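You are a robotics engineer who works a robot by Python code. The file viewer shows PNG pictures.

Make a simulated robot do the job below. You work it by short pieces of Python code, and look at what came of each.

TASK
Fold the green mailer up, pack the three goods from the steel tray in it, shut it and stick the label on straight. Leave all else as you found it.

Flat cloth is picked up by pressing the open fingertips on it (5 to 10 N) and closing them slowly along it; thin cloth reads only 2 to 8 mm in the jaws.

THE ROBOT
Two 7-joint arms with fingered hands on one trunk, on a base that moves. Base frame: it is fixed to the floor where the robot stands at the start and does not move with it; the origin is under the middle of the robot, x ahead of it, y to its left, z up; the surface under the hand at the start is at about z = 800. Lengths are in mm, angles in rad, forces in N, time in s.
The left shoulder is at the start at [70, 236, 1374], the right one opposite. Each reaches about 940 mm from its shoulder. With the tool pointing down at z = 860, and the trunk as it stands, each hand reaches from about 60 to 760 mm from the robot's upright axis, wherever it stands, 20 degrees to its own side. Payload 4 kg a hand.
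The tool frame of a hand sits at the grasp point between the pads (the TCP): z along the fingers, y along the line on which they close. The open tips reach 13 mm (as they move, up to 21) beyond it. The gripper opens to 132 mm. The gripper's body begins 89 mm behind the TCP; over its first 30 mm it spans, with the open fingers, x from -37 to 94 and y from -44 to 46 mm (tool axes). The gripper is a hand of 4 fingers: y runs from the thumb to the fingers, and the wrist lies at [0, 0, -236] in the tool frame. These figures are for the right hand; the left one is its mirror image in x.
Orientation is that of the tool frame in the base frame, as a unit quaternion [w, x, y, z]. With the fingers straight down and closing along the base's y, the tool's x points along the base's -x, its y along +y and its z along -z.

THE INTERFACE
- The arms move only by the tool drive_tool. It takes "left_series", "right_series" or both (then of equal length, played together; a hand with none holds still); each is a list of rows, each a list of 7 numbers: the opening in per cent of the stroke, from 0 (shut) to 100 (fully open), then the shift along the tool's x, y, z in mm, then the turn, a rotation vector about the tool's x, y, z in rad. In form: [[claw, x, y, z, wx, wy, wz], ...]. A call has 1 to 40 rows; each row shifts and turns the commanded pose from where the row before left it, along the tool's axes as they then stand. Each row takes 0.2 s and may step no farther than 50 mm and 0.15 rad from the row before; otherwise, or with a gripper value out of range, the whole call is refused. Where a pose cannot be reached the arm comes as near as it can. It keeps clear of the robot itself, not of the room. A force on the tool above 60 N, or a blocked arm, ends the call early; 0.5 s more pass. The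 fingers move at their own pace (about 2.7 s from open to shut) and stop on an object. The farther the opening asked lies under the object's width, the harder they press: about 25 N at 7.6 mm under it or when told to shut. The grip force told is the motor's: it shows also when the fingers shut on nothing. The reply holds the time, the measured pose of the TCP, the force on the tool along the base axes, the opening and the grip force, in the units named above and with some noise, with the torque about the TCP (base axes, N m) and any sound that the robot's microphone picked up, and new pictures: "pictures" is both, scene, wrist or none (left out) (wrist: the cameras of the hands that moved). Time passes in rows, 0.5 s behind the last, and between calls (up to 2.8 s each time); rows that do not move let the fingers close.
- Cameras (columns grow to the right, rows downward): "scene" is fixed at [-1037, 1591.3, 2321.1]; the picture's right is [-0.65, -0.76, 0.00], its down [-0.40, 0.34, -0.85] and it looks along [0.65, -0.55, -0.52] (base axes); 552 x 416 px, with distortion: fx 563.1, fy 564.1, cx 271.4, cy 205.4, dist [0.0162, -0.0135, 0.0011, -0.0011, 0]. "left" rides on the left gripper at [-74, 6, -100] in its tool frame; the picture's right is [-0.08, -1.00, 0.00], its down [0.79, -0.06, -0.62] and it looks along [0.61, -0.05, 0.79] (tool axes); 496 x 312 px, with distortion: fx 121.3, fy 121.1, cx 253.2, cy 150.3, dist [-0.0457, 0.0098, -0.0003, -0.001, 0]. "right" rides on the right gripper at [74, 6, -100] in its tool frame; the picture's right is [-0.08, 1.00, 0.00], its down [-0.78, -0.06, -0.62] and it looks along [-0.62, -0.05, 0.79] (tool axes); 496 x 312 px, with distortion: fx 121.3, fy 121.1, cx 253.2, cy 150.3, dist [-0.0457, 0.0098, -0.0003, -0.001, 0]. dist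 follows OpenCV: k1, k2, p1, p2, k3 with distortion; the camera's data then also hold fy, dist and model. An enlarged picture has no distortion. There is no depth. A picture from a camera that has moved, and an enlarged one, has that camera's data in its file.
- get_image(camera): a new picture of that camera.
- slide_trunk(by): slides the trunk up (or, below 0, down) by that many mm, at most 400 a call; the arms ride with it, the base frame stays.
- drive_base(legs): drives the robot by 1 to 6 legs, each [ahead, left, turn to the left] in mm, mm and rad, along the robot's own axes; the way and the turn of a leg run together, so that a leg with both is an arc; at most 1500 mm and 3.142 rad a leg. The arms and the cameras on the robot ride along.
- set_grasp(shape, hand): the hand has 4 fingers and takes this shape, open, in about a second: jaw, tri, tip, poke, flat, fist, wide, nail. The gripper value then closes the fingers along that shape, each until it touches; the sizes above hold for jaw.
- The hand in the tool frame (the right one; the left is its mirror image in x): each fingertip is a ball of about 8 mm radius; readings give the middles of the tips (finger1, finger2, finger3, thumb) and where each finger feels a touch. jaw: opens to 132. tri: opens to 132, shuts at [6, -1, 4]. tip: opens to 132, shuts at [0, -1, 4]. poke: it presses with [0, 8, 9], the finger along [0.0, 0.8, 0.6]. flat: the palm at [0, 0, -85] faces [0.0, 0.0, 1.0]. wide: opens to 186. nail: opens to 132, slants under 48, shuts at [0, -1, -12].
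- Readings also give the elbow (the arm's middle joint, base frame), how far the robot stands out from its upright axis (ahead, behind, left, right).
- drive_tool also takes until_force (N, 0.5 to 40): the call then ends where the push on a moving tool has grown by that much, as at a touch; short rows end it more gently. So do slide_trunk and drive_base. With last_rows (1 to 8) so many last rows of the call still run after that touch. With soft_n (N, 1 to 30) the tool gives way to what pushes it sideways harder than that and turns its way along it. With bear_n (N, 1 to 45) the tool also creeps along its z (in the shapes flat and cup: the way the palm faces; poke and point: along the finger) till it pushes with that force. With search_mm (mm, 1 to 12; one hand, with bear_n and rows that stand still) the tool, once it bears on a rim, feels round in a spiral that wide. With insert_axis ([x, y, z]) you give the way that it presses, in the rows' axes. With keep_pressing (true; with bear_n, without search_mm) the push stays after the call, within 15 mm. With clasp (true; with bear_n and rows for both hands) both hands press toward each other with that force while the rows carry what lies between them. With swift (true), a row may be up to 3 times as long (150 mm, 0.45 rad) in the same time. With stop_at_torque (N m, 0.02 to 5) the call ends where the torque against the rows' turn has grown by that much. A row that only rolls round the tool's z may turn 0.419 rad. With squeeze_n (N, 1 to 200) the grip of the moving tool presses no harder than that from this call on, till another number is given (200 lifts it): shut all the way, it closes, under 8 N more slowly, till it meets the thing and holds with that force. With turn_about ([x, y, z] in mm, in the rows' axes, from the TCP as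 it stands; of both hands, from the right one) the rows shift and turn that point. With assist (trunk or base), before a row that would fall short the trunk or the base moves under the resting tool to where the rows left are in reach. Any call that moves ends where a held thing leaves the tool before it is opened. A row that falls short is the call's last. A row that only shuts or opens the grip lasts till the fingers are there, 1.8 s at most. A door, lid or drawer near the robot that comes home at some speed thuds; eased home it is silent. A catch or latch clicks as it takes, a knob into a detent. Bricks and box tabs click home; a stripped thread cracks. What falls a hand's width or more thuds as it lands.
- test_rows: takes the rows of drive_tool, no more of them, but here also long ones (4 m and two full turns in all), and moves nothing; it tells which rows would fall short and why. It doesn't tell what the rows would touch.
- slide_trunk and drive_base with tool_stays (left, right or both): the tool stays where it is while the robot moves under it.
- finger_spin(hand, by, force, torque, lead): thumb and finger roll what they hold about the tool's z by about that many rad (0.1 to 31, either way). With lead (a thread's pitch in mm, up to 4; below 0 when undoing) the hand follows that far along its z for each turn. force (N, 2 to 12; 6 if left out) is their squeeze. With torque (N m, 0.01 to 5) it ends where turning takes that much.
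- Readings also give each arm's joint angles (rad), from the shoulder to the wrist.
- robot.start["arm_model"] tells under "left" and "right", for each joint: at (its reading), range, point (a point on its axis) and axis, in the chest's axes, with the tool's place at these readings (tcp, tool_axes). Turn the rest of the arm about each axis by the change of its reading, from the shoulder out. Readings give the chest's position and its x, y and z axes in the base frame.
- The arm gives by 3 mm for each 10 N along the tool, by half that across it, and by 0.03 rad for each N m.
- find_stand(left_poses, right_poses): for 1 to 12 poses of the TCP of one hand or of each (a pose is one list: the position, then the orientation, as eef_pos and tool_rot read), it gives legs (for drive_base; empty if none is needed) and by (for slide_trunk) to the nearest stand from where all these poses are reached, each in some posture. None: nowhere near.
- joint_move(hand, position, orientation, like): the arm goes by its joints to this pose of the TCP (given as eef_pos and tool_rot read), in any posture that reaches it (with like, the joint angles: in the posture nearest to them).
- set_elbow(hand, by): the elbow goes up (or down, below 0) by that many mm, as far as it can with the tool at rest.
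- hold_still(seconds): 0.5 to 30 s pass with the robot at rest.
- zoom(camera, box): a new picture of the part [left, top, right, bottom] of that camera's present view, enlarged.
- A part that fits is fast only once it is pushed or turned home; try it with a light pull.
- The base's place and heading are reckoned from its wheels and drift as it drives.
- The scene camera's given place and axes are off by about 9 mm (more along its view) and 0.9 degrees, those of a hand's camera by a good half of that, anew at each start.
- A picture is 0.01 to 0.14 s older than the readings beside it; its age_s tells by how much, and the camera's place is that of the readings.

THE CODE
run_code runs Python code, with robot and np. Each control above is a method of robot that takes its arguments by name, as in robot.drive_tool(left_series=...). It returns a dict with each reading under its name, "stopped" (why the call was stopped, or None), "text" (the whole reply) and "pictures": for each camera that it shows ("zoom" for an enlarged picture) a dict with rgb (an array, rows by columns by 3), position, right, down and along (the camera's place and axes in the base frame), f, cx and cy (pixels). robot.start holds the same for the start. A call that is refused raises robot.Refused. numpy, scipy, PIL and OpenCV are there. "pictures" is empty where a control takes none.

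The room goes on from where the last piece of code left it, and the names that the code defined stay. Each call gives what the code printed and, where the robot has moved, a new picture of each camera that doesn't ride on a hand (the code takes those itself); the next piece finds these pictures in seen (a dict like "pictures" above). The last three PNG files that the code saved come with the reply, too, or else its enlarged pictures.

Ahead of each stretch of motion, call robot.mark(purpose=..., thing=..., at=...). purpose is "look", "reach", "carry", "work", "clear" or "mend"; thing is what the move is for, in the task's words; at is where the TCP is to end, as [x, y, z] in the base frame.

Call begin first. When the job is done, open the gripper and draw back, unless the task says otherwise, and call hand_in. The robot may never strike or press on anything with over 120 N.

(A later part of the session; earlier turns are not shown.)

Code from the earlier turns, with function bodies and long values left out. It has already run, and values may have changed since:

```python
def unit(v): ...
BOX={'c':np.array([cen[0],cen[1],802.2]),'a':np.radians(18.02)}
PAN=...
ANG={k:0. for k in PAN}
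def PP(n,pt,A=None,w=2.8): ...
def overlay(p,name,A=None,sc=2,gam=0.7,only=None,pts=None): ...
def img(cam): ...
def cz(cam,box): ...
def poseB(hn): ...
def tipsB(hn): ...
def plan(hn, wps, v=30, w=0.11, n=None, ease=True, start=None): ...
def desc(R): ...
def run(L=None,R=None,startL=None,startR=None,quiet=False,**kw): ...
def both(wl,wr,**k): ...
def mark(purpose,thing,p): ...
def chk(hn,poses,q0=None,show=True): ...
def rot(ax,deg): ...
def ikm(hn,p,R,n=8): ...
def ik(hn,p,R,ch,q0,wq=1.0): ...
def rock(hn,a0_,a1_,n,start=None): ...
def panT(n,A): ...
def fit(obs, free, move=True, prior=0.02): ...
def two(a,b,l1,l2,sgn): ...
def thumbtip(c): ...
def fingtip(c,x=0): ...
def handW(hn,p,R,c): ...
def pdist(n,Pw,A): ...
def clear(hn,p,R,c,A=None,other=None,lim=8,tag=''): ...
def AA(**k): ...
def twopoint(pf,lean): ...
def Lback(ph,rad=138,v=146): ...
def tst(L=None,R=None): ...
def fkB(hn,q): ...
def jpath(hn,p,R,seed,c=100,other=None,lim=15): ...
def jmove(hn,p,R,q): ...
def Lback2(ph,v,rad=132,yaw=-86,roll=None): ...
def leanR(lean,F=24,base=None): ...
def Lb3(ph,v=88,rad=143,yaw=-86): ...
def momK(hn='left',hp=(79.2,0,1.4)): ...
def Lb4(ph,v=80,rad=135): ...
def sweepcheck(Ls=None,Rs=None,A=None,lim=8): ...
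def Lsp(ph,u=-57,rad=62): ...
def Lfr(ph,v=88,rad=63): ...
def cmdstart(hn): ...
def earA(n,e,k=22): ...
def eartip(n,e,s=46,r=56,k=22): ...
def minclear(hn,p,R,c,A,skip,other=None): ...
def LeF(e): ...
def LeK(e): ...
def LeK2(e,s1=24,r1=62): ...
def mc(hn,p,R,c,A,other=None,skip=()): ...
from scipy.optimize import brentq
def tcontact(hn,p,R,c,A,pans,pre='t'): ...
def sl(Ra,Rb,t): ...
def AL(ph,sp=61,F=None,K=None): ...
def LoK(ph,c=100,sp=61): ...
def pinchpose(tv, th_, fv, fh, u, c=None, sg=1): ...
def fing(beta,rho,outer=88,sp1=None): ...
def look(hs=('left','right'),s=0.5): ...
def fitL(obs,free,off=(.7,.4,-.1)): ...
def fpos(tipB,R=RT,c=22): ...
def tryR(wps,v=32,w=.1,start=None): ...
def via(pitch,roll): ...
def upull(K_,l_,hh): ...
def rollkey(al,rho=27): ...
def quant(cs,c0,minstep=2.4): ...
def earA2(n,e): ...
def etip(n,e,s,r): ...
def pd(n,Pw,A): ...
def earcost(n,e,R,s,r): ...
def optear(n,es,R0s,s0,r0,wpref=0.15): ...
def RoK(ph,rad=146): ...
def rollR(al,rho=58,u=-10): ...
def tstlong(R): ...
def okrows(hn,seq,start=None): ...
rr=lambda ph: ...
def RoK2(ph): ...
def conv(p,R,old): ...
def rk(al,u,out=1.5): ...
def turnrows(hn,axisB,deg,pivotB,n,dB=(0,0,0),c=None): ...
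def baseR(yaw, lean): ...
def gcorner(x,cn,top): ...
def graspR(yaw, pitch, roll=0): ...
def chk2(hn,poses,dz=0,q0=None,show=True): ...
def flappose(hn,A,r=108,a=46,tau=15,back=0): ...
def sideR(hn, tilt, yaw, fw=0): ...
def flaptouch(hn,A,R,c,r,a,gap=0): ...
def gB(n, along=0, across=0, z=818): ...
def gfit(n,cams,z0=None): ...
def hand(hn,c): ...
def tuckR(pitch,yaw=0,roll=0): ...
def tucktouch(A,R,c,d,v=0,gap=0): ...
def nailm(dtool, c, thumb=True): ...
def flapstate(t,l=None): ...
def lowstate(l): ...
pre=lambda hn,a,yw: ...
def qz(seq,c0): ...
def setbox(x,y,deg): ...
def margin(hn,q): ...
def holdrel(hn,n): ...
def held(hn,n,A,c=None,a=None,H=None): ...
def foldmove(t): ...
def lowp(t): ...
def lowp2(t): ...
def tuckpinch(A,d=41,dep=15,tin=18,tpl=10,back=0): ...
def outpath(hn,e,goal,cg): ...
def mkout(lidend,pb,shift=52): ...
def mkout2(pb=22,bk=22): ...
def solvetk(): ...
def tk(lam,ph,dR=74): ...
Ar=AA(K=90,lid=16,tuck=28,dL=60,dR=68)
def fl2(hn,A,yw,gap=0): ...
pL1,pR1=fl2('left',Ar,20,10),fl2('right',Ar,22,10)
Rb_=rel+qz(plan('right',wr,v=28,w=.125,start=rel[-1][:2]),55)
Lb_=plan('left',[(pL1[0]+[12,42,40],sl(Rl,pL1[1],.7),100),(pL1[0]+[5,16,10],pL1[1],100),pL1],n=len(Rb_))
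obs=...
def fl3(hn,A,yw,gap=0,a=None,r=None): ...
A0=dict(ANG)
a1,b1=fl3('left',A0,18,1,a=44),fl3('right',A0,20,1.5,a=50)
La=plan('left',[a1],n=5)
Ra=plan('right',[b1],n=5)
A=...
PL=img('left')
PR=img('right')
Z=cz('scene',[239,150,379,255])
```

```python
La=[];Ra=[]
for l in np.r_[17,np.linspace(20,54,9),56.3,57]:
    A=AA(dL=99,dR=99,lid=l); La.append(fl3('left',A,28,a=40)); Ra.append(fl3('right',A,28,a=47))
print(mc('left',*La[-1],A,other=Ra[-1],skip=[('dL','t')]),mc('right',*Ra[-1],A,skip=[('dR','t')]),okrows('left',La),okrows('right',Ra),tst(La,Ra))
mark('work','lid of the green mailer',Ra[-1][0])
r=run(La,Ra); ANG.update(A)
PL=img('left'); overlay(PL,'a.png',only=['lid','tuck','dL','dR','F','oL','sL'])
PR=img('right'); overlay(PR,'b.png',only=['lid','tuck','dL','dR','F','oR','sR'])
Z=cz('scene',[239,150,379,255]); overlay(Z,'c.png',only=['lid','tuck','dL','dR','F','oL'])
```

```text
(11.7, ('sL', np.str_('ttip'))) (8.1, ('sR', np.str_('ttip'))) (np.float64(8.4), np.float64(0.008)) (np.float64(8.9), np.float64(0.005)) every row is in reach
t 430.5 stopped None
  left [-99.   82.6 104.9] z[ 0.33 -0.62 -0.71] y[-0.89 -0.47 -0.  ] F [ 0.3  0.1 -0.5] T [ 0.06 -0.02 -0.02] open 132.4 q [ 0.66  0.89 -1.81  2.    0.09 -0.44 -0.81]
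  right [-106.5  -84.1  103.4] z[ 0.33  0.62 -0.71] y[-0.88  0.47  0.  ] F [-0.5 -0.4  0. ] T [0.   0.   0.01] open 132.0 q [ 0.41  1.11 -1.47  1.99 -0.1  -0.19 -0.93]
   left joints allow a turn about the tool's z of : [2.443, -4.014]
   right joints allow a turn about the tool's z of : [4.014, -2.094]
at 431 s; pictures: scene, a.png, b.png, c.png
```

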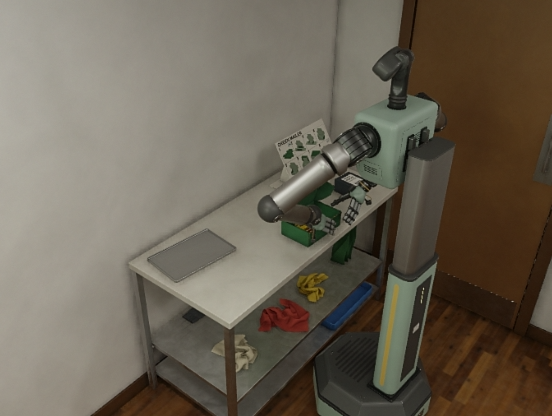

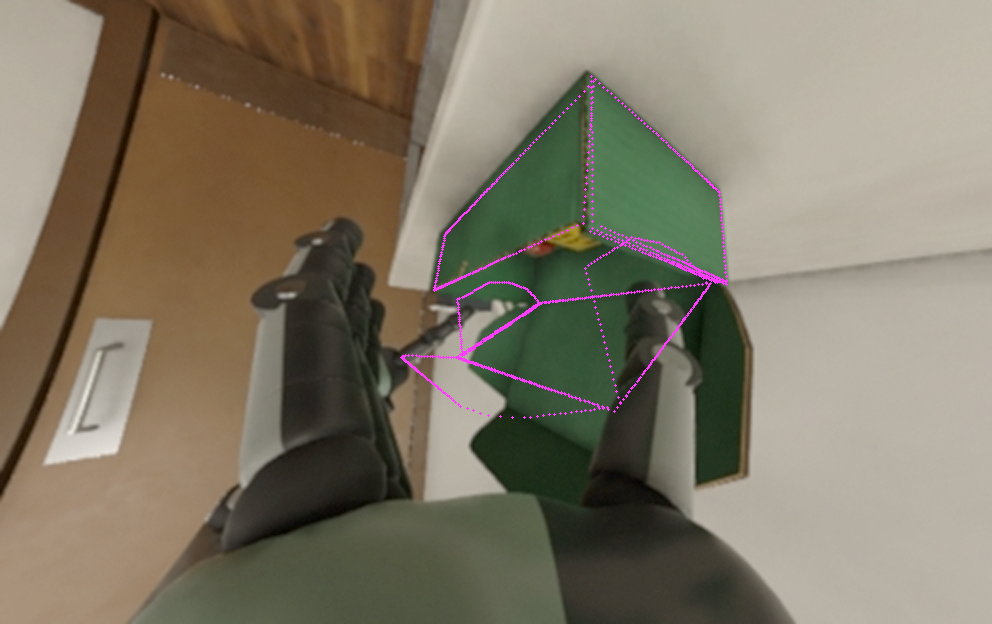

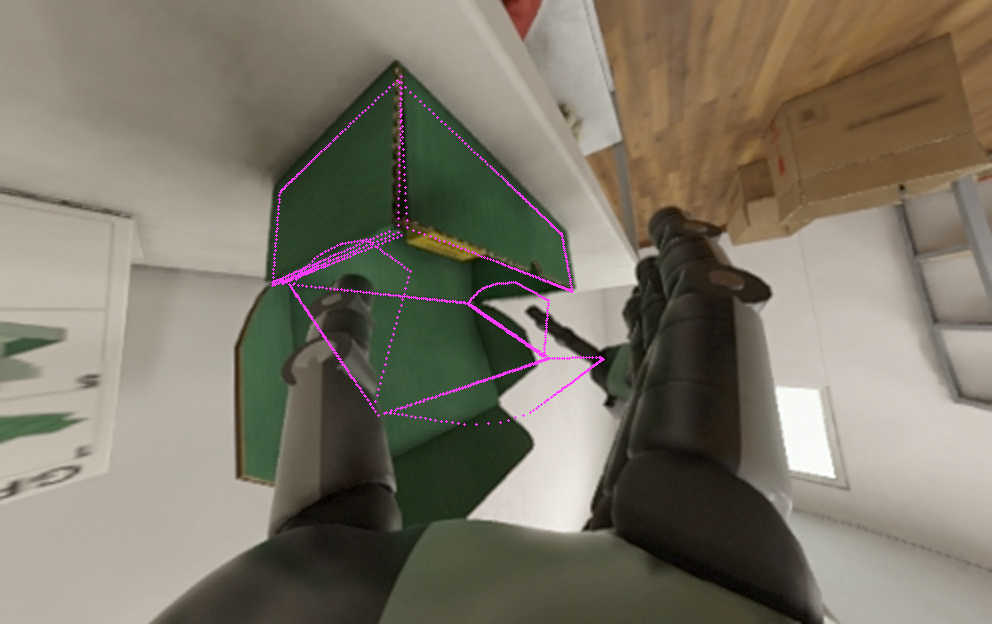

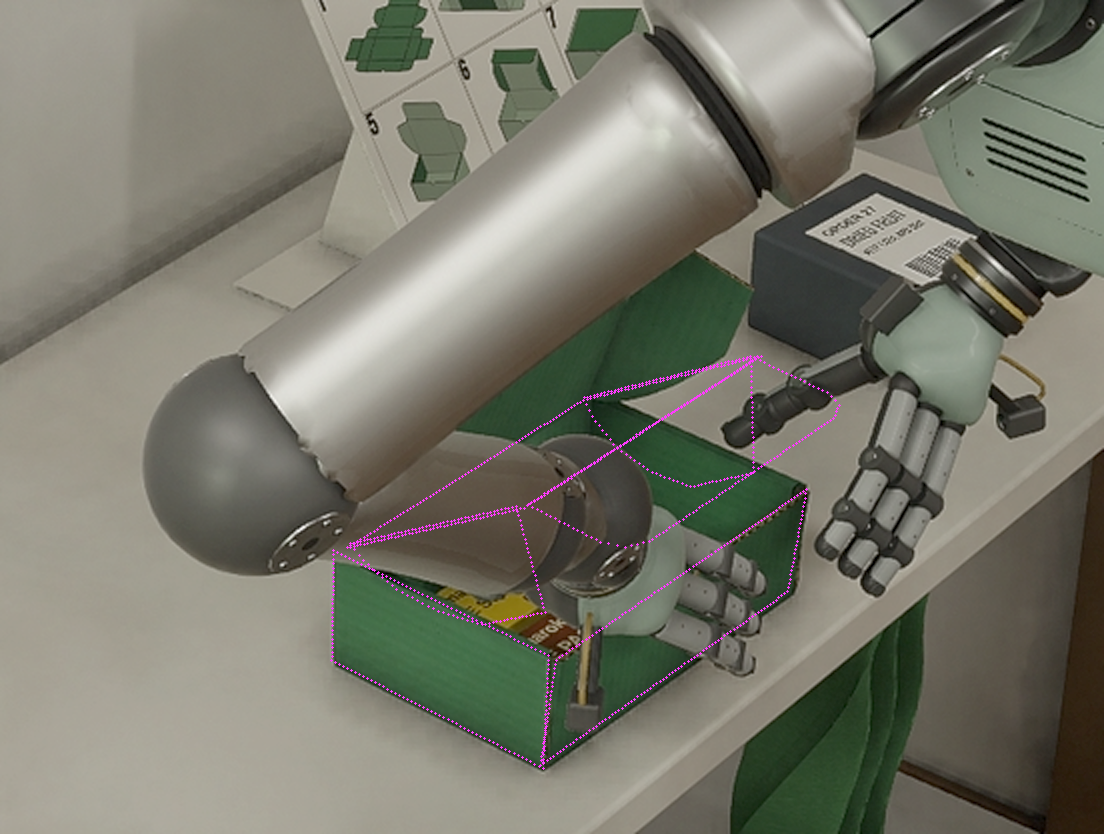

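```python
ANG.update(lid=20,tuck=35,dL=50,dR=50,K=90)
obs=[(Z,(541,770),'oL',(-80.7,123.5)),(Z,(332,663),'oL',(80.7,123.5)),(Z,(807,490),'F',(-157,-121)),(Z,(791,592),'base',(-80,-122)),(Z,(752,288),'dR',(280,-181)),(Z,(725,355),'dR',(226,-181)),
(PR,(237,476),'dR',(280,-181)),(PR,(236,347),'dR',(226,-181)),(PR,(498,406),'lid',(312,112.5)),(PR,(274,188),'oR',(80.7,-123.5)),(PR,(396,62),'oR',(-80.7,-123.5)),(PR,(537,364),'dL',(280,181)),(PR,(533,444),'tuck',(380,95)),(PR,(574,292),'F',(-157,121)),
(PL,(507,408),'lid',(312,-112.5)),(PL,(748,475),'dL',(280,181)),(PL,(751,346),'dL',(226,181)),(PL,(588,71),'oL',(-80.7,123.5)),(PL,(721,190),'oL',(80.7,123.5)),(PL,(472,445),'tuck',(380,-95)),(PL,(434,291),'F',(-157,-121)),(PL,(469,364),'dR',(280,-181))]
fit(obs,['lid','tuck','dL','dR','F']); print(BOX,np.degrees(BOX['a']))
overlay(PL,'a.png',only=['lid','tuck','dL','dR','F','oL','sL']); overlay(PR,'b.png',only=['lid','tuck','dL','dR','F','oR','sR'])
```

```text
{'lid': np.float64(18.8), 'tuck': np.float64(34.9), 'dL': np.float64(53.0), 'dR': np.float64(52.1), 'F': np.float64(85.6)} move [-2.43  0.49  0.1 ] res [ 2.9 -0.1  1.2 -0.3 -0.1 -0.3  1.8 -0.2  0.7 -0.6 -0.1 -3.1  0.6 -2.7  0.2  0.6  3.7 -5.3  5.9  2.4  4.   5.7 -0.2  1.  -1.6 -0.2 -1.6 -1.5 -2.1 -8.4 -0.3
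 -4.7  1.  -1.  -0.   0.4 -1.7  0.4  1.2 -1.9 -0.9 -1.6  1.4  0.4]
{'c': array([535.16,  26.9 , 800.9 ]), 'a': np.float64(0.14709349277803782)} 8.427836330019622
at 431 s; pictures: a.png, b.png
```

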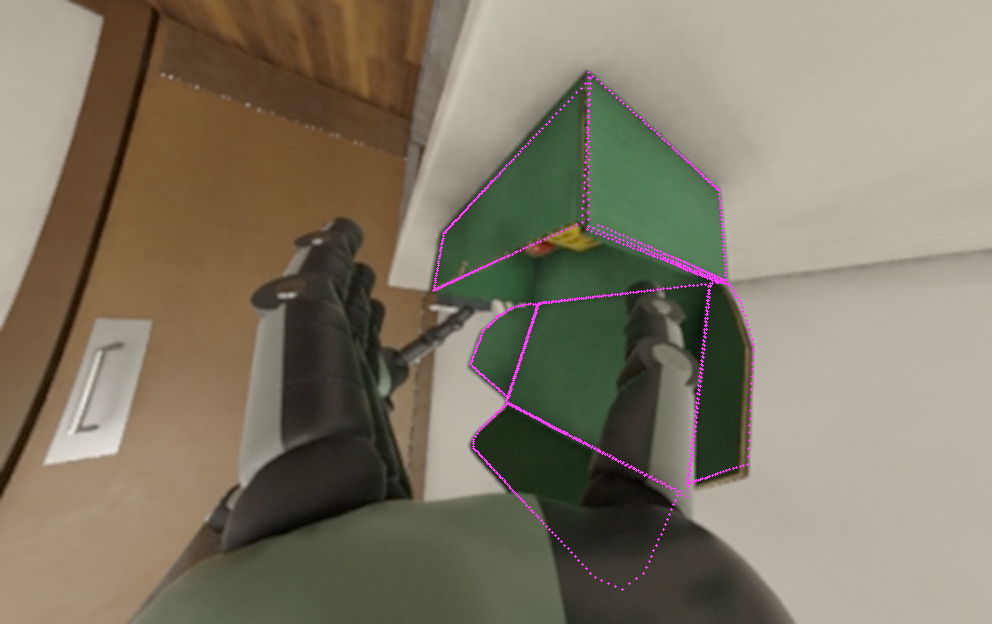

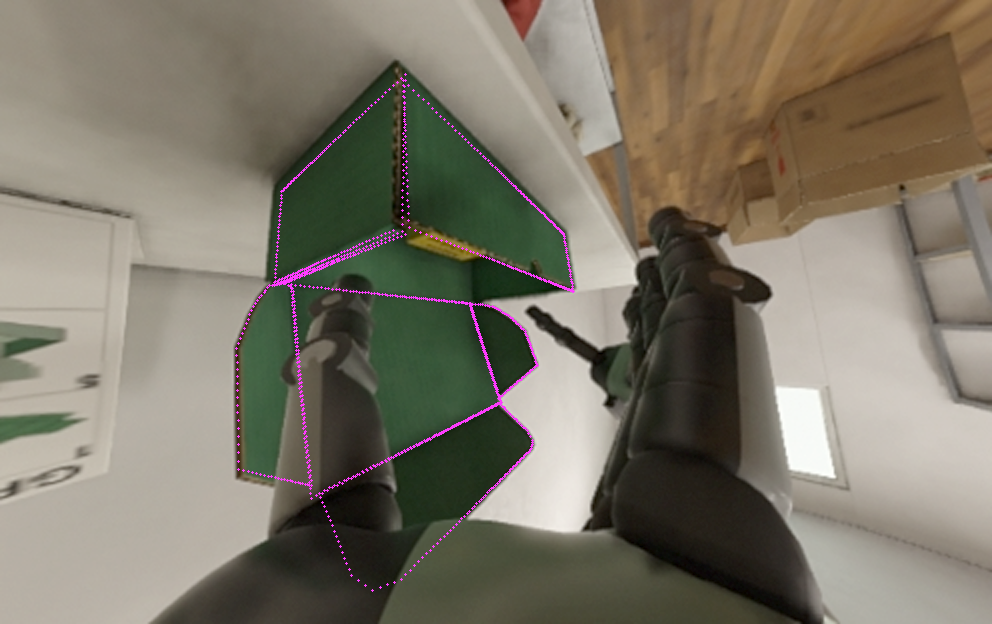

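```python
def twoc(T_,F_,fx,zpref):
    dd=F_-T_; L=np.linalg.norm(dd); c=(np.sqrt(max(L*L-fx*fx-1.7,1))-17.5)/1.32
    o=fingtip(c,fx)-thumbtip(c)
    Ma=np.stack([unit(o),unit(np.array([0,0,1.])-unit(o)*unit(o)[2])],1); Ma=np.c_[Ma,np.cross(Ma[:,0],Ma[:,1])]
    e=unit(dd); zz=unit(zpref-e*(e@zpref)); Mb=np.stack([e,zz,np.cross(e,zz)],1); R=Mb@Ma.T
    return T_-R@thumbtip(c),R,c
def zpose(hn,A,psi,vf=55,d=46,rt=105,at=42,gT=0,gF=0,fs=1):
    sg=1 if hn=='left' else -1; n='dL' if sg>0 else 'dR'
    T_=PP(n,(157.5+rt,sg*(112.5+at)),A,w=-9-gT); F_=PP('tuck',(312+d,sg*vf),A,w=-8.2-gF)
    Rm,_=panT('lid',A); zp=np.cos(np.radians(psi))*np.array([0,-sg,0.])+np.sin(np.radians(psi))*Rm[:,2]
    return twoc(T_,F_,-sg*23*fs,zp)
def zclear(hn,s_,A,fx,other=None):
    n,Pw,r=handW(hn,*s_); n0,P0,_=hand(hn,s_[2]); n=np.array(n); out=(1e9,None)
    for k in PAN:
        d=pdist(k,Pw,A)-r
        if k in('dL','dR'): d=np.where((n=='ttip')|(n=='t0'),99,d)
        if k=='tuck': d=np.where(((n=='ftip')|(n=='f0'))&(np.abs(P0[:,0]-fx)<5),99,d)
        if d.min()<out[0]: out=(round(float(d.min()),1),(k,str(n[d.argmin()]),int(P0[d.argmin(),0])))
    return out
states=[(71,35),(62,44),(50,55),(35,60)]
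for vf in (40,55,70):
  for psi in (-15,0,15,30,45):
    o=[]
    for lam,ph in states:
        A=AA(lid=90-lam,tuck=ph,dL=96,dR=96); s_=zpose('left',A,psi,vf); o.append(zclear('left',s_,A,-23))
    print(vf,psi,round(s_[2]),[a[0] for a in o],min(o)[1],desc(zpose('left',AA(lid=19,tuck=35,dL=96),psi,vf)[1]),desc(s_[1]))
```

```text
40 -15 70 [3.5, 6.0, 9.3, 10.4] ('tuck', 'f1', -23) z[ 0.38 -0.74 -0.56] y[ 0.11 -0.57  0.82] z[ 0.72 -0.68 -0.15] y[-0.46 -0.62  0.64]
40 0 70 [9.8, 9.8, 7.2, 5.9] ('tuck', 'ftip', 0) z[ 0.05 -0.78 -0.62] y[ 0.13 -0.61  0.78] z[ 0.52 -0.73 -0.45] y[-0.41 -0.67  0.62]
40 15 70 [7.8, 5.3, 2.1, 0.5] ('tuck', 'ftip', 0) z[-0.26 -0.74 -0.62] y[ 0.12 -0.66  0.74] z[ 0.27 -0.68 -0.68] y[-0.38 -0.72  0.58]
40 30 70 [3.5, 0.7, -5.5, -8.5] ('tuck', 'ftip', 23) z[-0.5  -0.66 -0.56] y[ 0.11 -0.69  0.71] z[ 0.02 -0.58 -0.81] y[-0.36 -0.76  0.53]
40 45 70 [-0.8, -6.6, -7.5, -8.8] ('tuck', 'f0', 23) z[-0.68 -0.54 -0.48] y[ 0.09 -0.72  0.69] z[-0.19 -0.45 -0.87] y[-0.37 -0.79  0.49]
55 -15 63 [4.2, 6.8, 9.9, 8.9] ('tuck', 'f1', -23) z[ 0.35 -0.8  -0.49] y[ 0.12 -0.48  0.87] z[ 0.65 -0.75 -0.12] y[-0.49 -0.53  0.69]
55 0 63 [9.9, 9.3, 6.6, 5.3] ('tuck', 'ftip', 0) z[ 0.04 -0.84 -0.54] y[ 0.14 -0.53  0.84] z[ 0.46 -0.8  -0.39] y[-0.44 -0.59  0.67]
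55 15 63 [8.0, 5.6, 2.4, 0.8] ('tuck', 'ftip', 0) z[-0.25 -0.81 -0.54] y[ 0.14 -0.58  0.8 ] z[ 0.23 -0.76 -0.61] y[-0.42 -0.65  0.64]
55 30 63 [4.2, 1.5, -3.6, -6.9] ('tuck', 'ftip', 23) z[-0.49 -0.72 -0.5 ] y[ 0.12 -0.62  0.78] z[ 0.   -0.65 -0.76] y[-0.41 -0.69  0.6 ]
55 45 63 [0.4, -4.5, -8.2, -8.3] ('tuck', 'f0', 23) z[-0.67 -0.6  -0.43] y[ 0.09 -0.65  0.75] z[-0.2  -0.52 -0.83] y[-0.41 -0.73  0.55]
70 -15 56 [4.4, 6.9, 8.4, 7.2] ('tuck', 'f1', -23) z[ 0.32 -0.86 -0.4 ] y[ 0.13 -0.38  0.92] z[ 0.56 -0.83 -0.08] y[-0.52 -0.42  0.74]
70 0 56 [9.5, 8.7, 5.9, 4.5] ('tuck', 'ftip', 0) z[ 0.03 -0.9  -0.44] y[ 0.15 -0.43  0.89] z[ 0.38 -0.87 -0.33] y[-0.48 -0.49  0.73]
70 15 56 [8.2, 5.8, 2.6, 1.1] ('tuck', 'ftip', 0) z[-0.24 -0.86 -0.44] y[ 0.15 -0.48  0.86] z[ 0.17 -0.83 -0.53] y[-0.46 -0.55  0.7 ]
70 30 56 [5.0, 2.4, -1.7, -4.9] ('tuck', 'ftip', 23) z[-0.47 -0.78 -0.42] y[ 0.13 -0.53  0.84] z[-0.04 -0.73 -0.68] y[-0.45 -0.6   0.66]
70 45 56 [1.4, -2.1, -8.5, -7.7] ('tuck', 'ftip', 23) z[-0.67 -0.65 -0.37] y[ 0.1  -0.57  0.82] z[-0.23 -0.59 -0.78] y[-0.45 -0.64  0.62]
at 431 s; pictures: none, as the robot has not moved
```

```python
CZ=67
def zp(hn,A,psi=0,d=46,gT=0,gF=0,at=42,rt=105):
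    vf=brentq(lambda v:zpose(hn,A,psi,v,d,rt,at,gT,gF)[2]-CZ,0,125); p,R,c=zpose(hn,A,psi,vf,d,rt,at,gT,gF); return (p,R,CZ),vf
A0=dict(ANG); A0['dL']=A0['dR']=52.5
pre={hn:zp(hn,A0,gT=9,gF=10,at=45)[0] for hn in ('left','right')}; print(zp('left',A0,gT=9,gF=10,at=45)[1],pre['left'][0],desc(pre['left'][1]))
w={}
for hn in ('left','right'):
    sg=1 if hn=='left' else -1; p,R=poseB(hn); g=pre[hn]
    w[hn]=[(p+[-4,sg*45,14],sl(R,g[1],.1),100),(np.array([-75,sg*185,175.]),sl(R,g[1],.5),92),(g[0]+[-8,sg*48,14],sl(R,g[1],.92),75),(g[0]+[2,sg*18,7],g[1],CZ),g]
La,Ra=both(w['left'],w['right'],v=30,w=.12); La,Ra=qz(La,100),qz(Ra,100)
print(len(La),okrows('left',La),okrows('right',Ra)); print([mc('left',*a,ANG,other=b)[0] for a,b in zip(La,Ra)]); print([mc('right',*b,ANG)[0] for b in Ra])
SZ=[]
for t in [0,.15,.35,.55,.75,.9,1]:
    A=AA(dL=52.5+43.5*t,dR=52.5+43.5*t); SZ.append((A,dict(gF=8*(1-t),at=45-3*t)))
for lam in np.r_[69,np.linspace(66,37,9),35]:
    ph=np.interp(lam,[35,50,62,71],[60,55,44,35]); SZ.append((AA(lid=90-lam,tuck=ph,dL=96,dR=96),{}))
Lz=[zp('left',A,**k)[0] for A,k in SZ]; Rz_=[zp('right',A,**k)[0] for A,k in SZ]
print([round(zp('left',A,**k)[1]) for A,k in SZ]); print([zclear('left',s_,A,-23)[0] for s_,(A,k) in zip(Lz,SZ)])
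print(mc('left',*Lz[-1],SZ[-1][0],other=Rz_[-1],skip=[('tuck',''),('dL','t')]),tst(La+Lz,Ra+Rz_))
chk2('left',La[::4]+Lz[::5]+Lz[-1:]); chk2('right',Ra[::4]+Rz_[::5]+Rz_[-1:])
```

```text
111.94860518095307 [ 24.63 138.29 222.51] z[ 0.07 -0.92 -0.38] y[ 0.04 -0.38  0.92]
17 (np.float64(25.9), np.float64(0.105)) (np.float64(26.0), np.float64(0.105))
[11.8, 22.4, 37.7, 45.8, 54.7, 62.3, 67.1, 68.4, 63.7, 45.0, 35.0, 39.3, 44.7, 46.6, 30.1, 15.5, 8.9]
[10.4, 22.9, 41.7, 52.9, 60.0, 65.3, 68.3, 68.3, 62.8, 44.1, 34.6, 39.5, 44.6, 46.6, 30.1, 15.0, 8.2]
[104, 99, 93, 86, 78, 72, 68, 66, 63, 60, 57, 54, 52, 50, 49, 48, 47, 47]
[16.3, 17.7, 14.7, 12.4, 11.1, 10.2, 9.5, 10.1, 9.9, 9.2, 8.5, 7.8, 7.1, 6.6, 6.3, 6.1, 5.8, 5.7]
(12.6, ('lid', np.str_('ftip'))) every row is in reach
   [-98.  92. 107.] 0.0 [ 0.49  0.93 -1.57  2.   -0.04 -0.41 -0.84] elbow [-255.  542.  452.] wrist [-173.  239.  275.]
   [-95. 161. 141.] 0.0 [ 0.46  1.14 -1.39  2.03 -0.27 -0.1  -0.45] elbow [-282.  587.  505.] wrist [-144.  327.  301.]
   [-67. 185. 184.] 0.0 [ 0.49  1.2  -1.24  1.96 -0.44  0.21 -0.02] elbow [-282.  596.  526.] wrist [-94. 374. 323.]
   [  5. 186. 234.] 0.0 [ 0.58  1.11 -1.12  1.76 -0.59  0.49  0.39] elbow [-253.  581.  514.] wrist [-12. 396. 341.]
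   [ 25. 138. 223.] 0.0 [ 0.57  0.96 -1.1   1.65 -0.59  0.5   0.55] elbow [-233.  550.  477.] wrist [  7. 356. 313.]
   [ 22. 131. 220.] 0.0 [ 0.57  0.94 -1.1   1.66 -0.61  0.47  0.59] elbow [-230.  547.  474.] wrist [  7. 347. 314.]
   [ 13. 102. 215.] 0.0 [ 0.6   0.89 -1.12  1.69 -0.65  0.37  0.69] elbow [-218.  534.  467.] wrist [  6. 313. 320.]
   [-18.  92. 194.] 0.0 [ 0.45  0.95 -1.13  1.9  -0.43  0.06  0.43] elbow [-255.  550.  461.] wrist [-65. 288. 317.]
   [-49.  88. 154.] 0.0 [ 0.19  0.93 -1.19  1.94  0.01 -0.09 -0.11] elbow [-309.  546.  433.] wrist [-153.  269.  265.]
   [-56.  87. 141.] 0.0 [ 0.11  0.9  -1.19  1.9   0.12 -0.05 -0.27] elbow [-326.  538.  420.] wrist [-173.  266.  241.]
   [-106.  -94.  106.] 0.0 [ 0.35  1.13 -1.37  1.98 -0.16 -0.16 -0.91] elbow [-329. -486.  491.] wrist [-181. -242.  273.]
   [-101. -162.  140.] 0.0 [ 0.37  1.28 -1.24  1.93 -0.36  0.16 -0.54] elbow [-340. -510.  540.] wrist [-151. -328.  300.]
   [ -66. -185.  185.] 0.0 [ 0.46  1.27 -1.14  1.8  -0.58  0.46 -0.15] elbow [-326. -510.  546.] wrist [ -93. -374.  323.]
   [   5. -186.  234.] 0.0 [ 0.66  1.14 -1.13  1.56 -0.77  0.71  0.21] elbow [-280. -492.  530.] wrist [ -12. -396.  341.]
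   [  25. -138.  223.] 0.0 [ 0.66  1.02 -1.14  1.49 -0.73  0.72  0.41] elbow [-258. -469.  500.] wrist [   7. -356.  313.]
   [  22. -131.  220.] 0.0 [ 0.68  1.01 -1.17  1.5  -0.72  0.7   0.47] elbow [-255. -468.  502.] wrist [   7. -347.  314.]
   [  13. -102.  215.] 0.0 [ 0.7   0.99 -1.2   1.57 -0.73  0.59  0.58] elbow [-247. -463.  498.] wrist [   6. -313.  320.]
   [-18. -92. 194.] 0.0 [ 0.52  1.1  -1.18  1.82 -0.46  0.3   0.39] elbow [-294. -484.  503.] wrist [ -65. -288.  317.]
   [-49. -88. 154.] 0.0 [ 0.25  1.11 -1.21  1.89 -0.03  0.15 -0.04] elbow [-341. -484.  484.] wrist [-153. -269.  265.]
   [-56. -87. 141.] 0.0 [ 0.16  1.08 -1.2   1.86  0.08  0.18 -0.18] elbow [-353. -477.  470.] wrist [-173. -266.  241.]
at 431 s; pictures: scene
```

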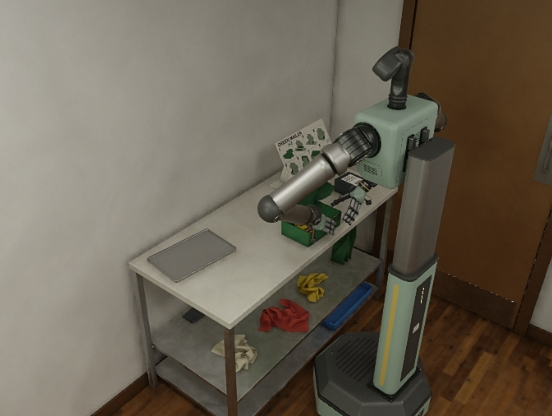

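```python
mark('mend','dust flaps and lid of the green mailer',pre['right'][0])
r=run(La,Ra)
PL=img('left'); overlay(PL,'a.png',only=['lid','tuck','dL','dR','F','oL','sL'])
PR=img('right'); overlay(PR,'b.png',only=['lid','tuck','dL','dR','F','oR','sR'])
Z=cz('scene',[239,150,379,255]); overlay(Z,'c.png',only=['lid','tuck','dL','dR','F','oL'])
```

```text
t 435.0 stopped None
  left [ 26.3 138.6 219.1] z[ 0.07 -0.92 -0.38] y[ 0.04 -0.37  0.93] F [-0.2 -0.1 -0.6] T [-0.02  0.    0.  ] open 86.0 q [ 0.83  1.01 -1.51  1.69 -0.3   0.54  0.69]
  right [  22.8 -137.6  221.5] z[ 0.07  0.92 -0.38] y[0.03 0.37 0.93] F [-0.8  0.4  0.3] T [-0.01  0.    0.02] open 86.8 q [ 0.67  1.04 -1.18  1.51 -0.68  0.74  0.43]
   left joints allow a turn about the tool's z of : [4.014, -2.618]
   right joints allow a turn about the tool's z of : [2.967, -4.014]
at 435 s; pictures: scene, a.png, b.png, c.png
```

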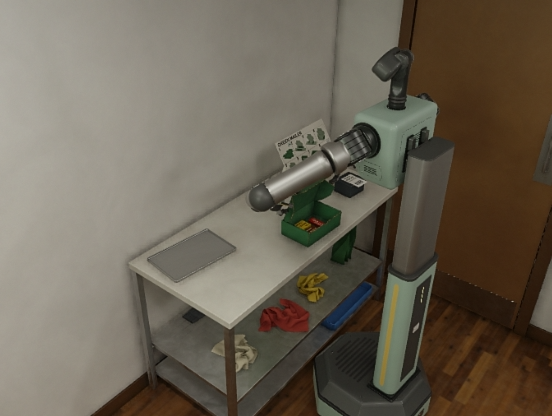

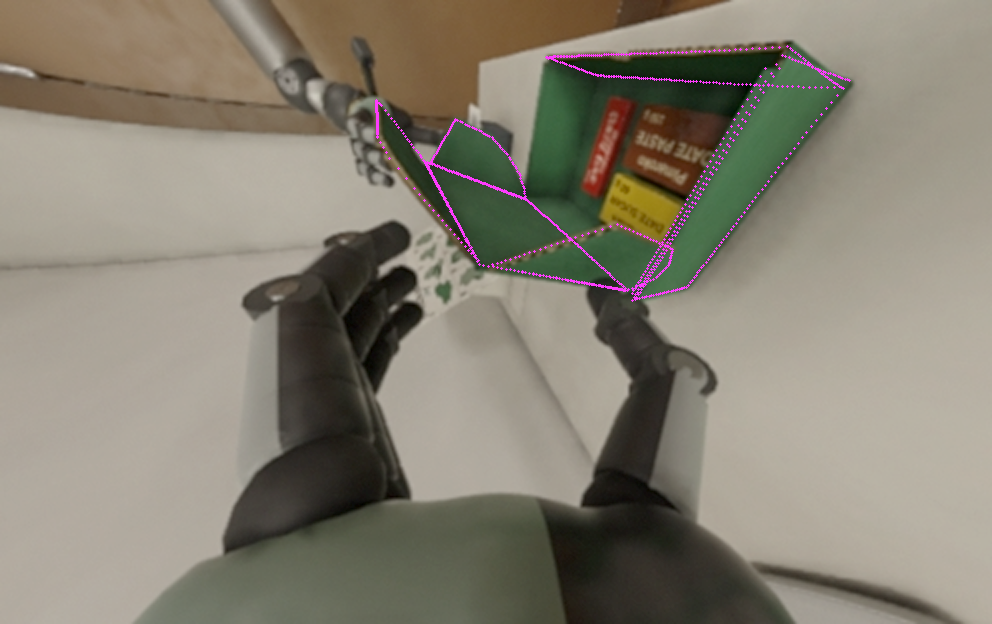

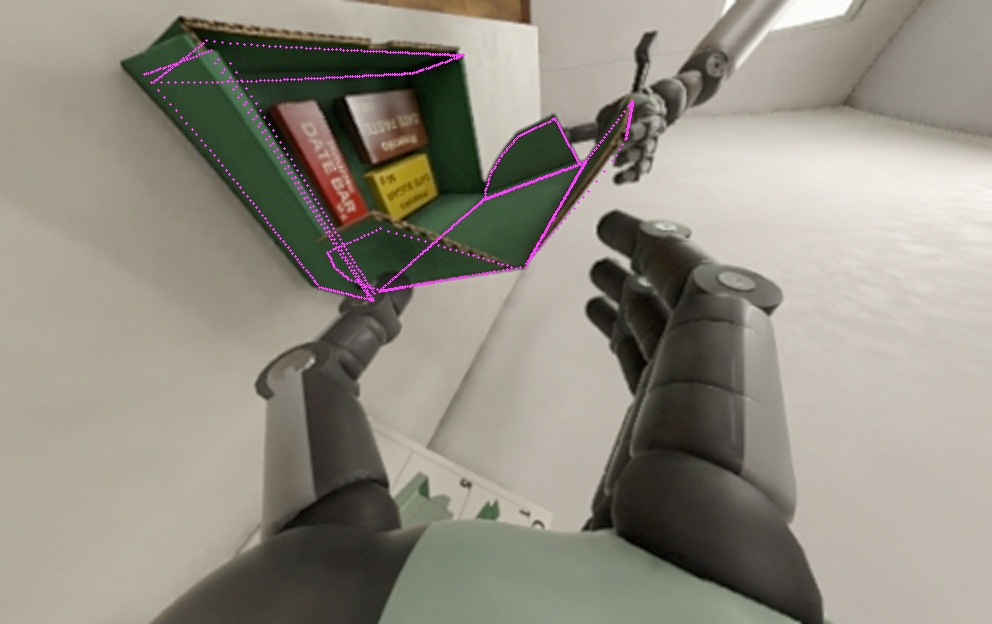

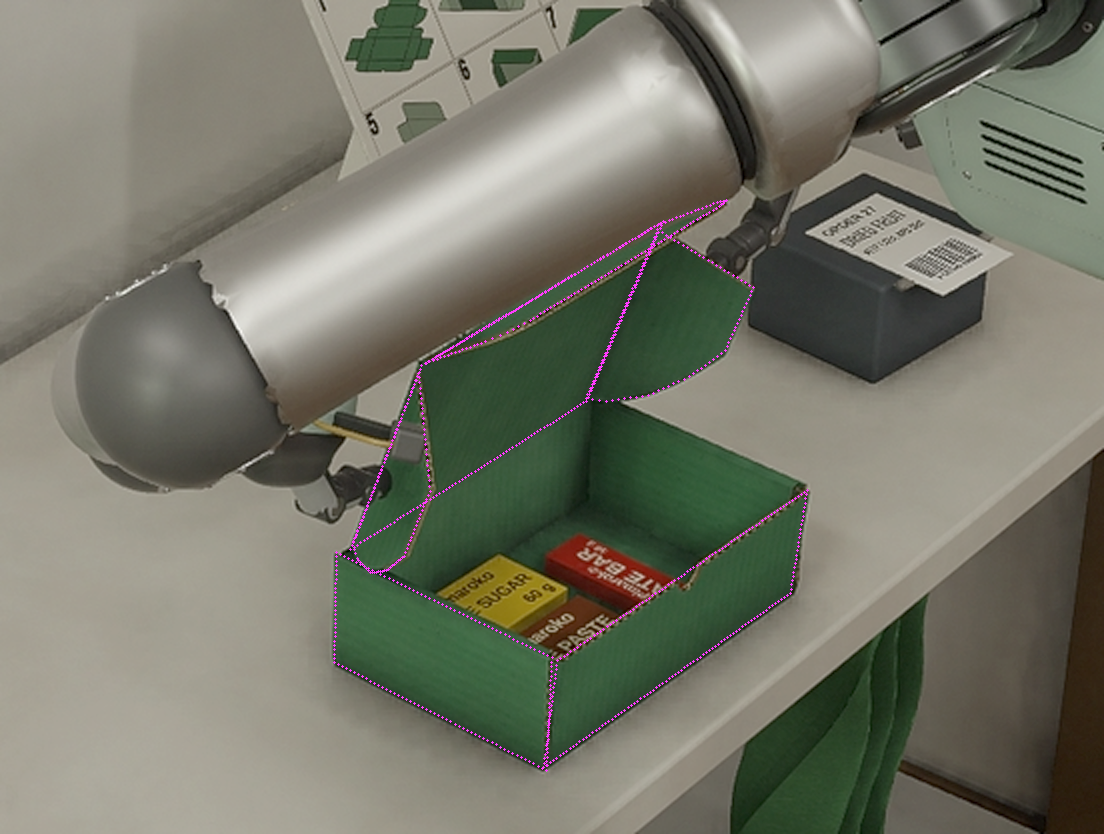

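```python
Rz_=[(p+[0,-2.5,0],R,c) for p,R,c in Rz_]
k=14; print(SZ[k-1][0]['lid'])
mark('work','dust flaps and lid of the green mailer',Rz_[-1][0])
r=run(Lz[:k],Rz_[:k]); ANG.update(SZ[k-1][0])
PL=img('left'); overlay(PL,'a.png',only=['lid','tuck','dL','dR','F','oL','sL'])
PR=img('right'); overlay(PR,'b.png',only=['lid','tuck','dL','dR','F','oR','sR'])
Z=cz('scene',[239,150,379,255]); overlay(Z,'c.png',only=['lid','tuck','dL','dR','F','oL'])
```

```text
42.125
t 438.3 stopped None
  left [-40.4  90.8 171.9] z[ 0.36 -0.78 -0.51] y[-0.27 -0.61  0.75] F [-1.2  1.8 -0.3] T [0.1  0.06 0.04] open 88.7 q [ 0.63  1.   -1.63  2.    0.07 -0.11  0.22]
  right [-38.8 -92.  170.3] z[ 0.36  0.78 -0.51] y[-0.26  0.61  0.75] F [-0.5 -3.2  2.6] T [ 0.02  0.08 -0.02] open 87.7 q [ 0.35  1.15 -1.21  1.92 -0.18  0.15  0.14]
   left_touch : [None, None, None, [-0.9, -48.1, 10.1]]
   right_touch : [[26.4, 47.8, 8.5], None, None, [1.3, -48.7, 8.2]]
   left joints allow a turn about the tool's z of : [3.316, -2.967]
   right joints allow a turn about the tool's z of : [2.967, -3.142]
at 438 s; pictures: scene, a.png, b.png, c.png
```

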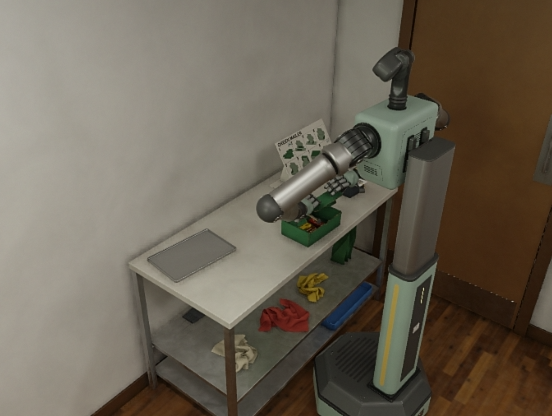

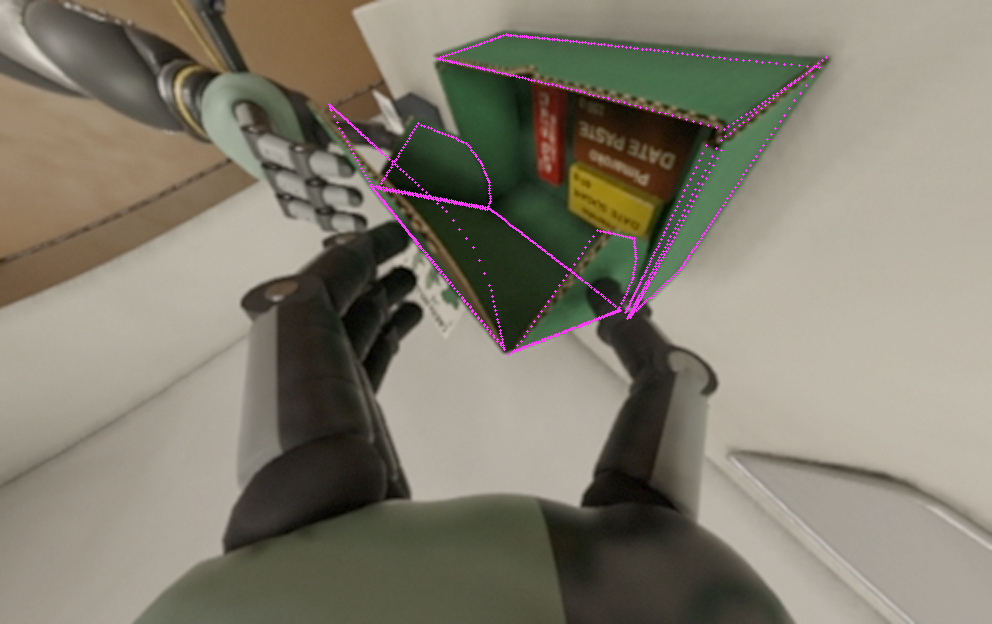

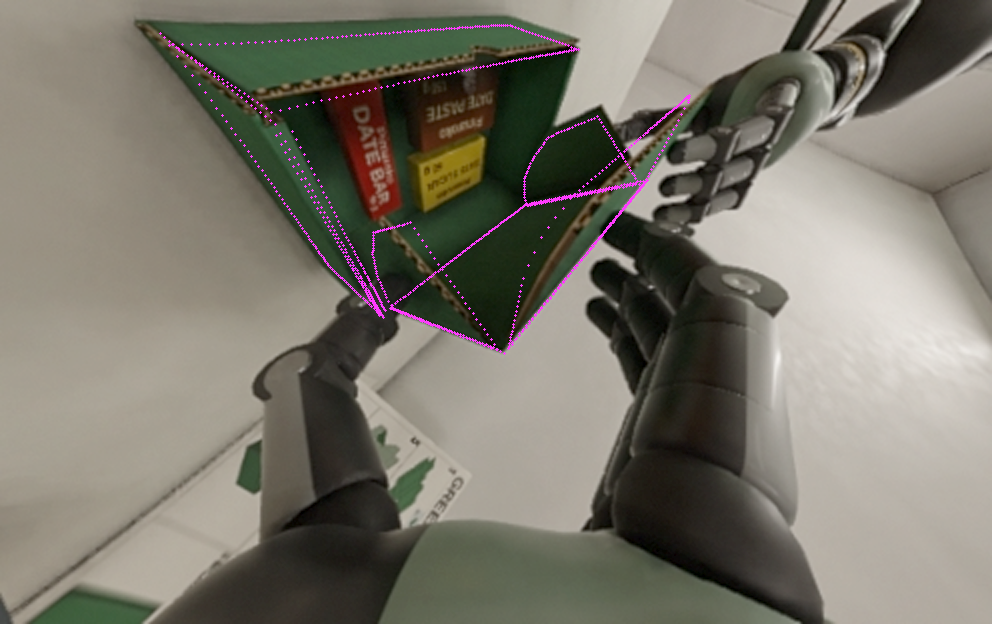

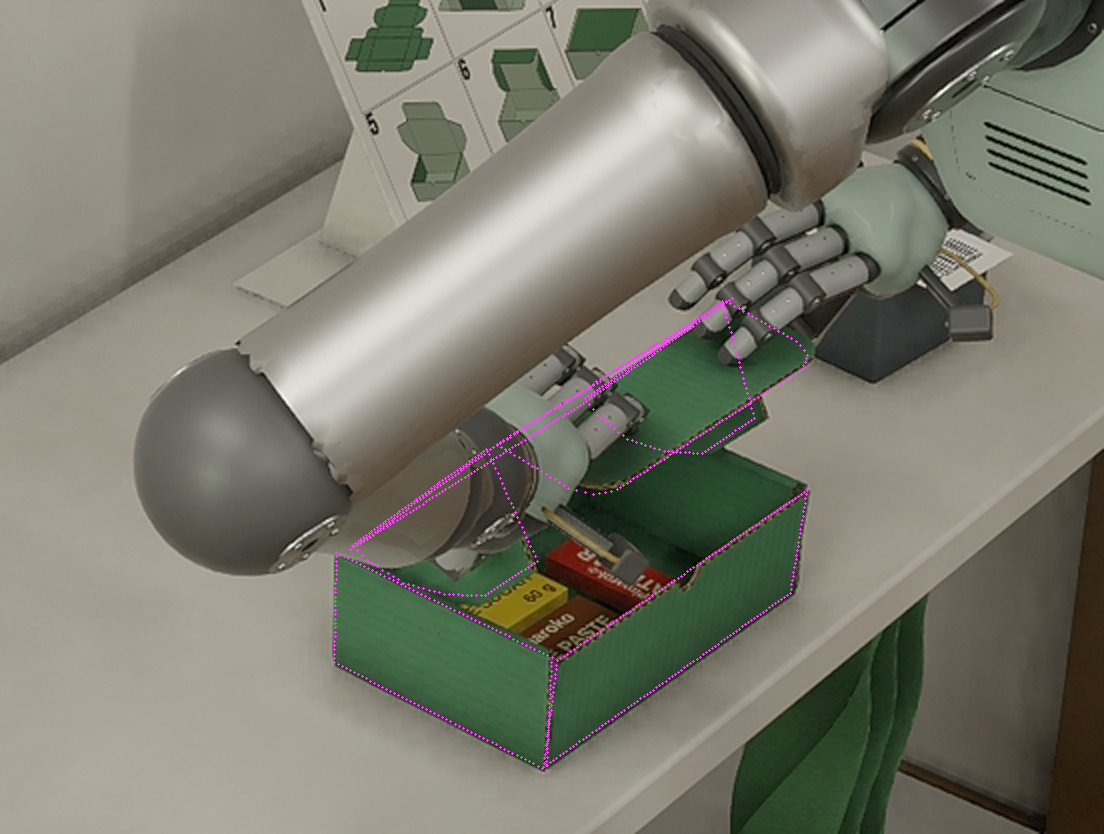

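```python
S2=[(AA(lid=90-lam,tuck=ph,dL=f,dR=f),g) for lam,ph,f,g in [(44.5,55,96,0),(41,55,95,0),(37.5,55,92,0),(35,55,88,1),(34,55,88,4)]]
Lz2=[zp('left',A,gT=g,gF=1.5)[0] for A,g in S2]; Rz2=[zp('right',A,gT=g)[0] for A,g in S2]; Rz2=[(p+[0,-2.5,0],R,c) for p,R,c in Rz2]
print([round(zp('left',A,gT=g)[1]) for A,g in S2],zclear('left',Lz2[-1],S2[-1][0],-23),okrows('left',Lz2),tst(Lz2,Rz2))
r=run(Lz2,Rz2); ANG.update(S2[-1][0]); ANG.update(tuck=50,lid=58)
PL=img('left'); overlay(PL,'a.png',only=['lid','tuck','dL','dR','F','oL','sL'])
PR=img('right'); overlay(PR,'b.png',only=['lid','tuck','dL','dR','F','oR','sR'])
Z=cz('scene',[239,150,379,255]); overlay(Z,'c.png',only=['lid','tuck','dL','dR','F','oL'])
```

```text
[50, 51, 53, 57, 60] (8.4, ('tuck', 'ftip', 0)) (np.float64(9.2), np.float64(0.066)) every row is in reach
t 439.8 stopped None
  left [-57.   96.2 144.7] z[ 0.45 -0.8  -0.39] y[-0.45 -0.59  0.67] F [-0.6 -0.6  0. ] T [0.   0.01 0.01] open 88.4 q [ 0.51  0.96 -1.7   1.88  0.35  0.03 -0.09]
  right [ -56.9 -101.5  142. ] z[ 0.47  0.79 -0.4 ] y[-0.45  0.6   0.66] F [-0.8  1.6  1.4] T [ 0.07  0.07 -0.04] open 89.0 q [ 0.2   1.11 -1.25  1.82  0.1   0.28 -0.16]
   right_touch : [[25.9, 49.2, 8.3], None, None, None]
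   left joints allow a turn about the tool's z of : [3.142, -3.316]
   right joints allow a turn about the tool's z of : [3.316, -2.967]
at 440 s; pictures: scene, a.png, b.png, c.png
```

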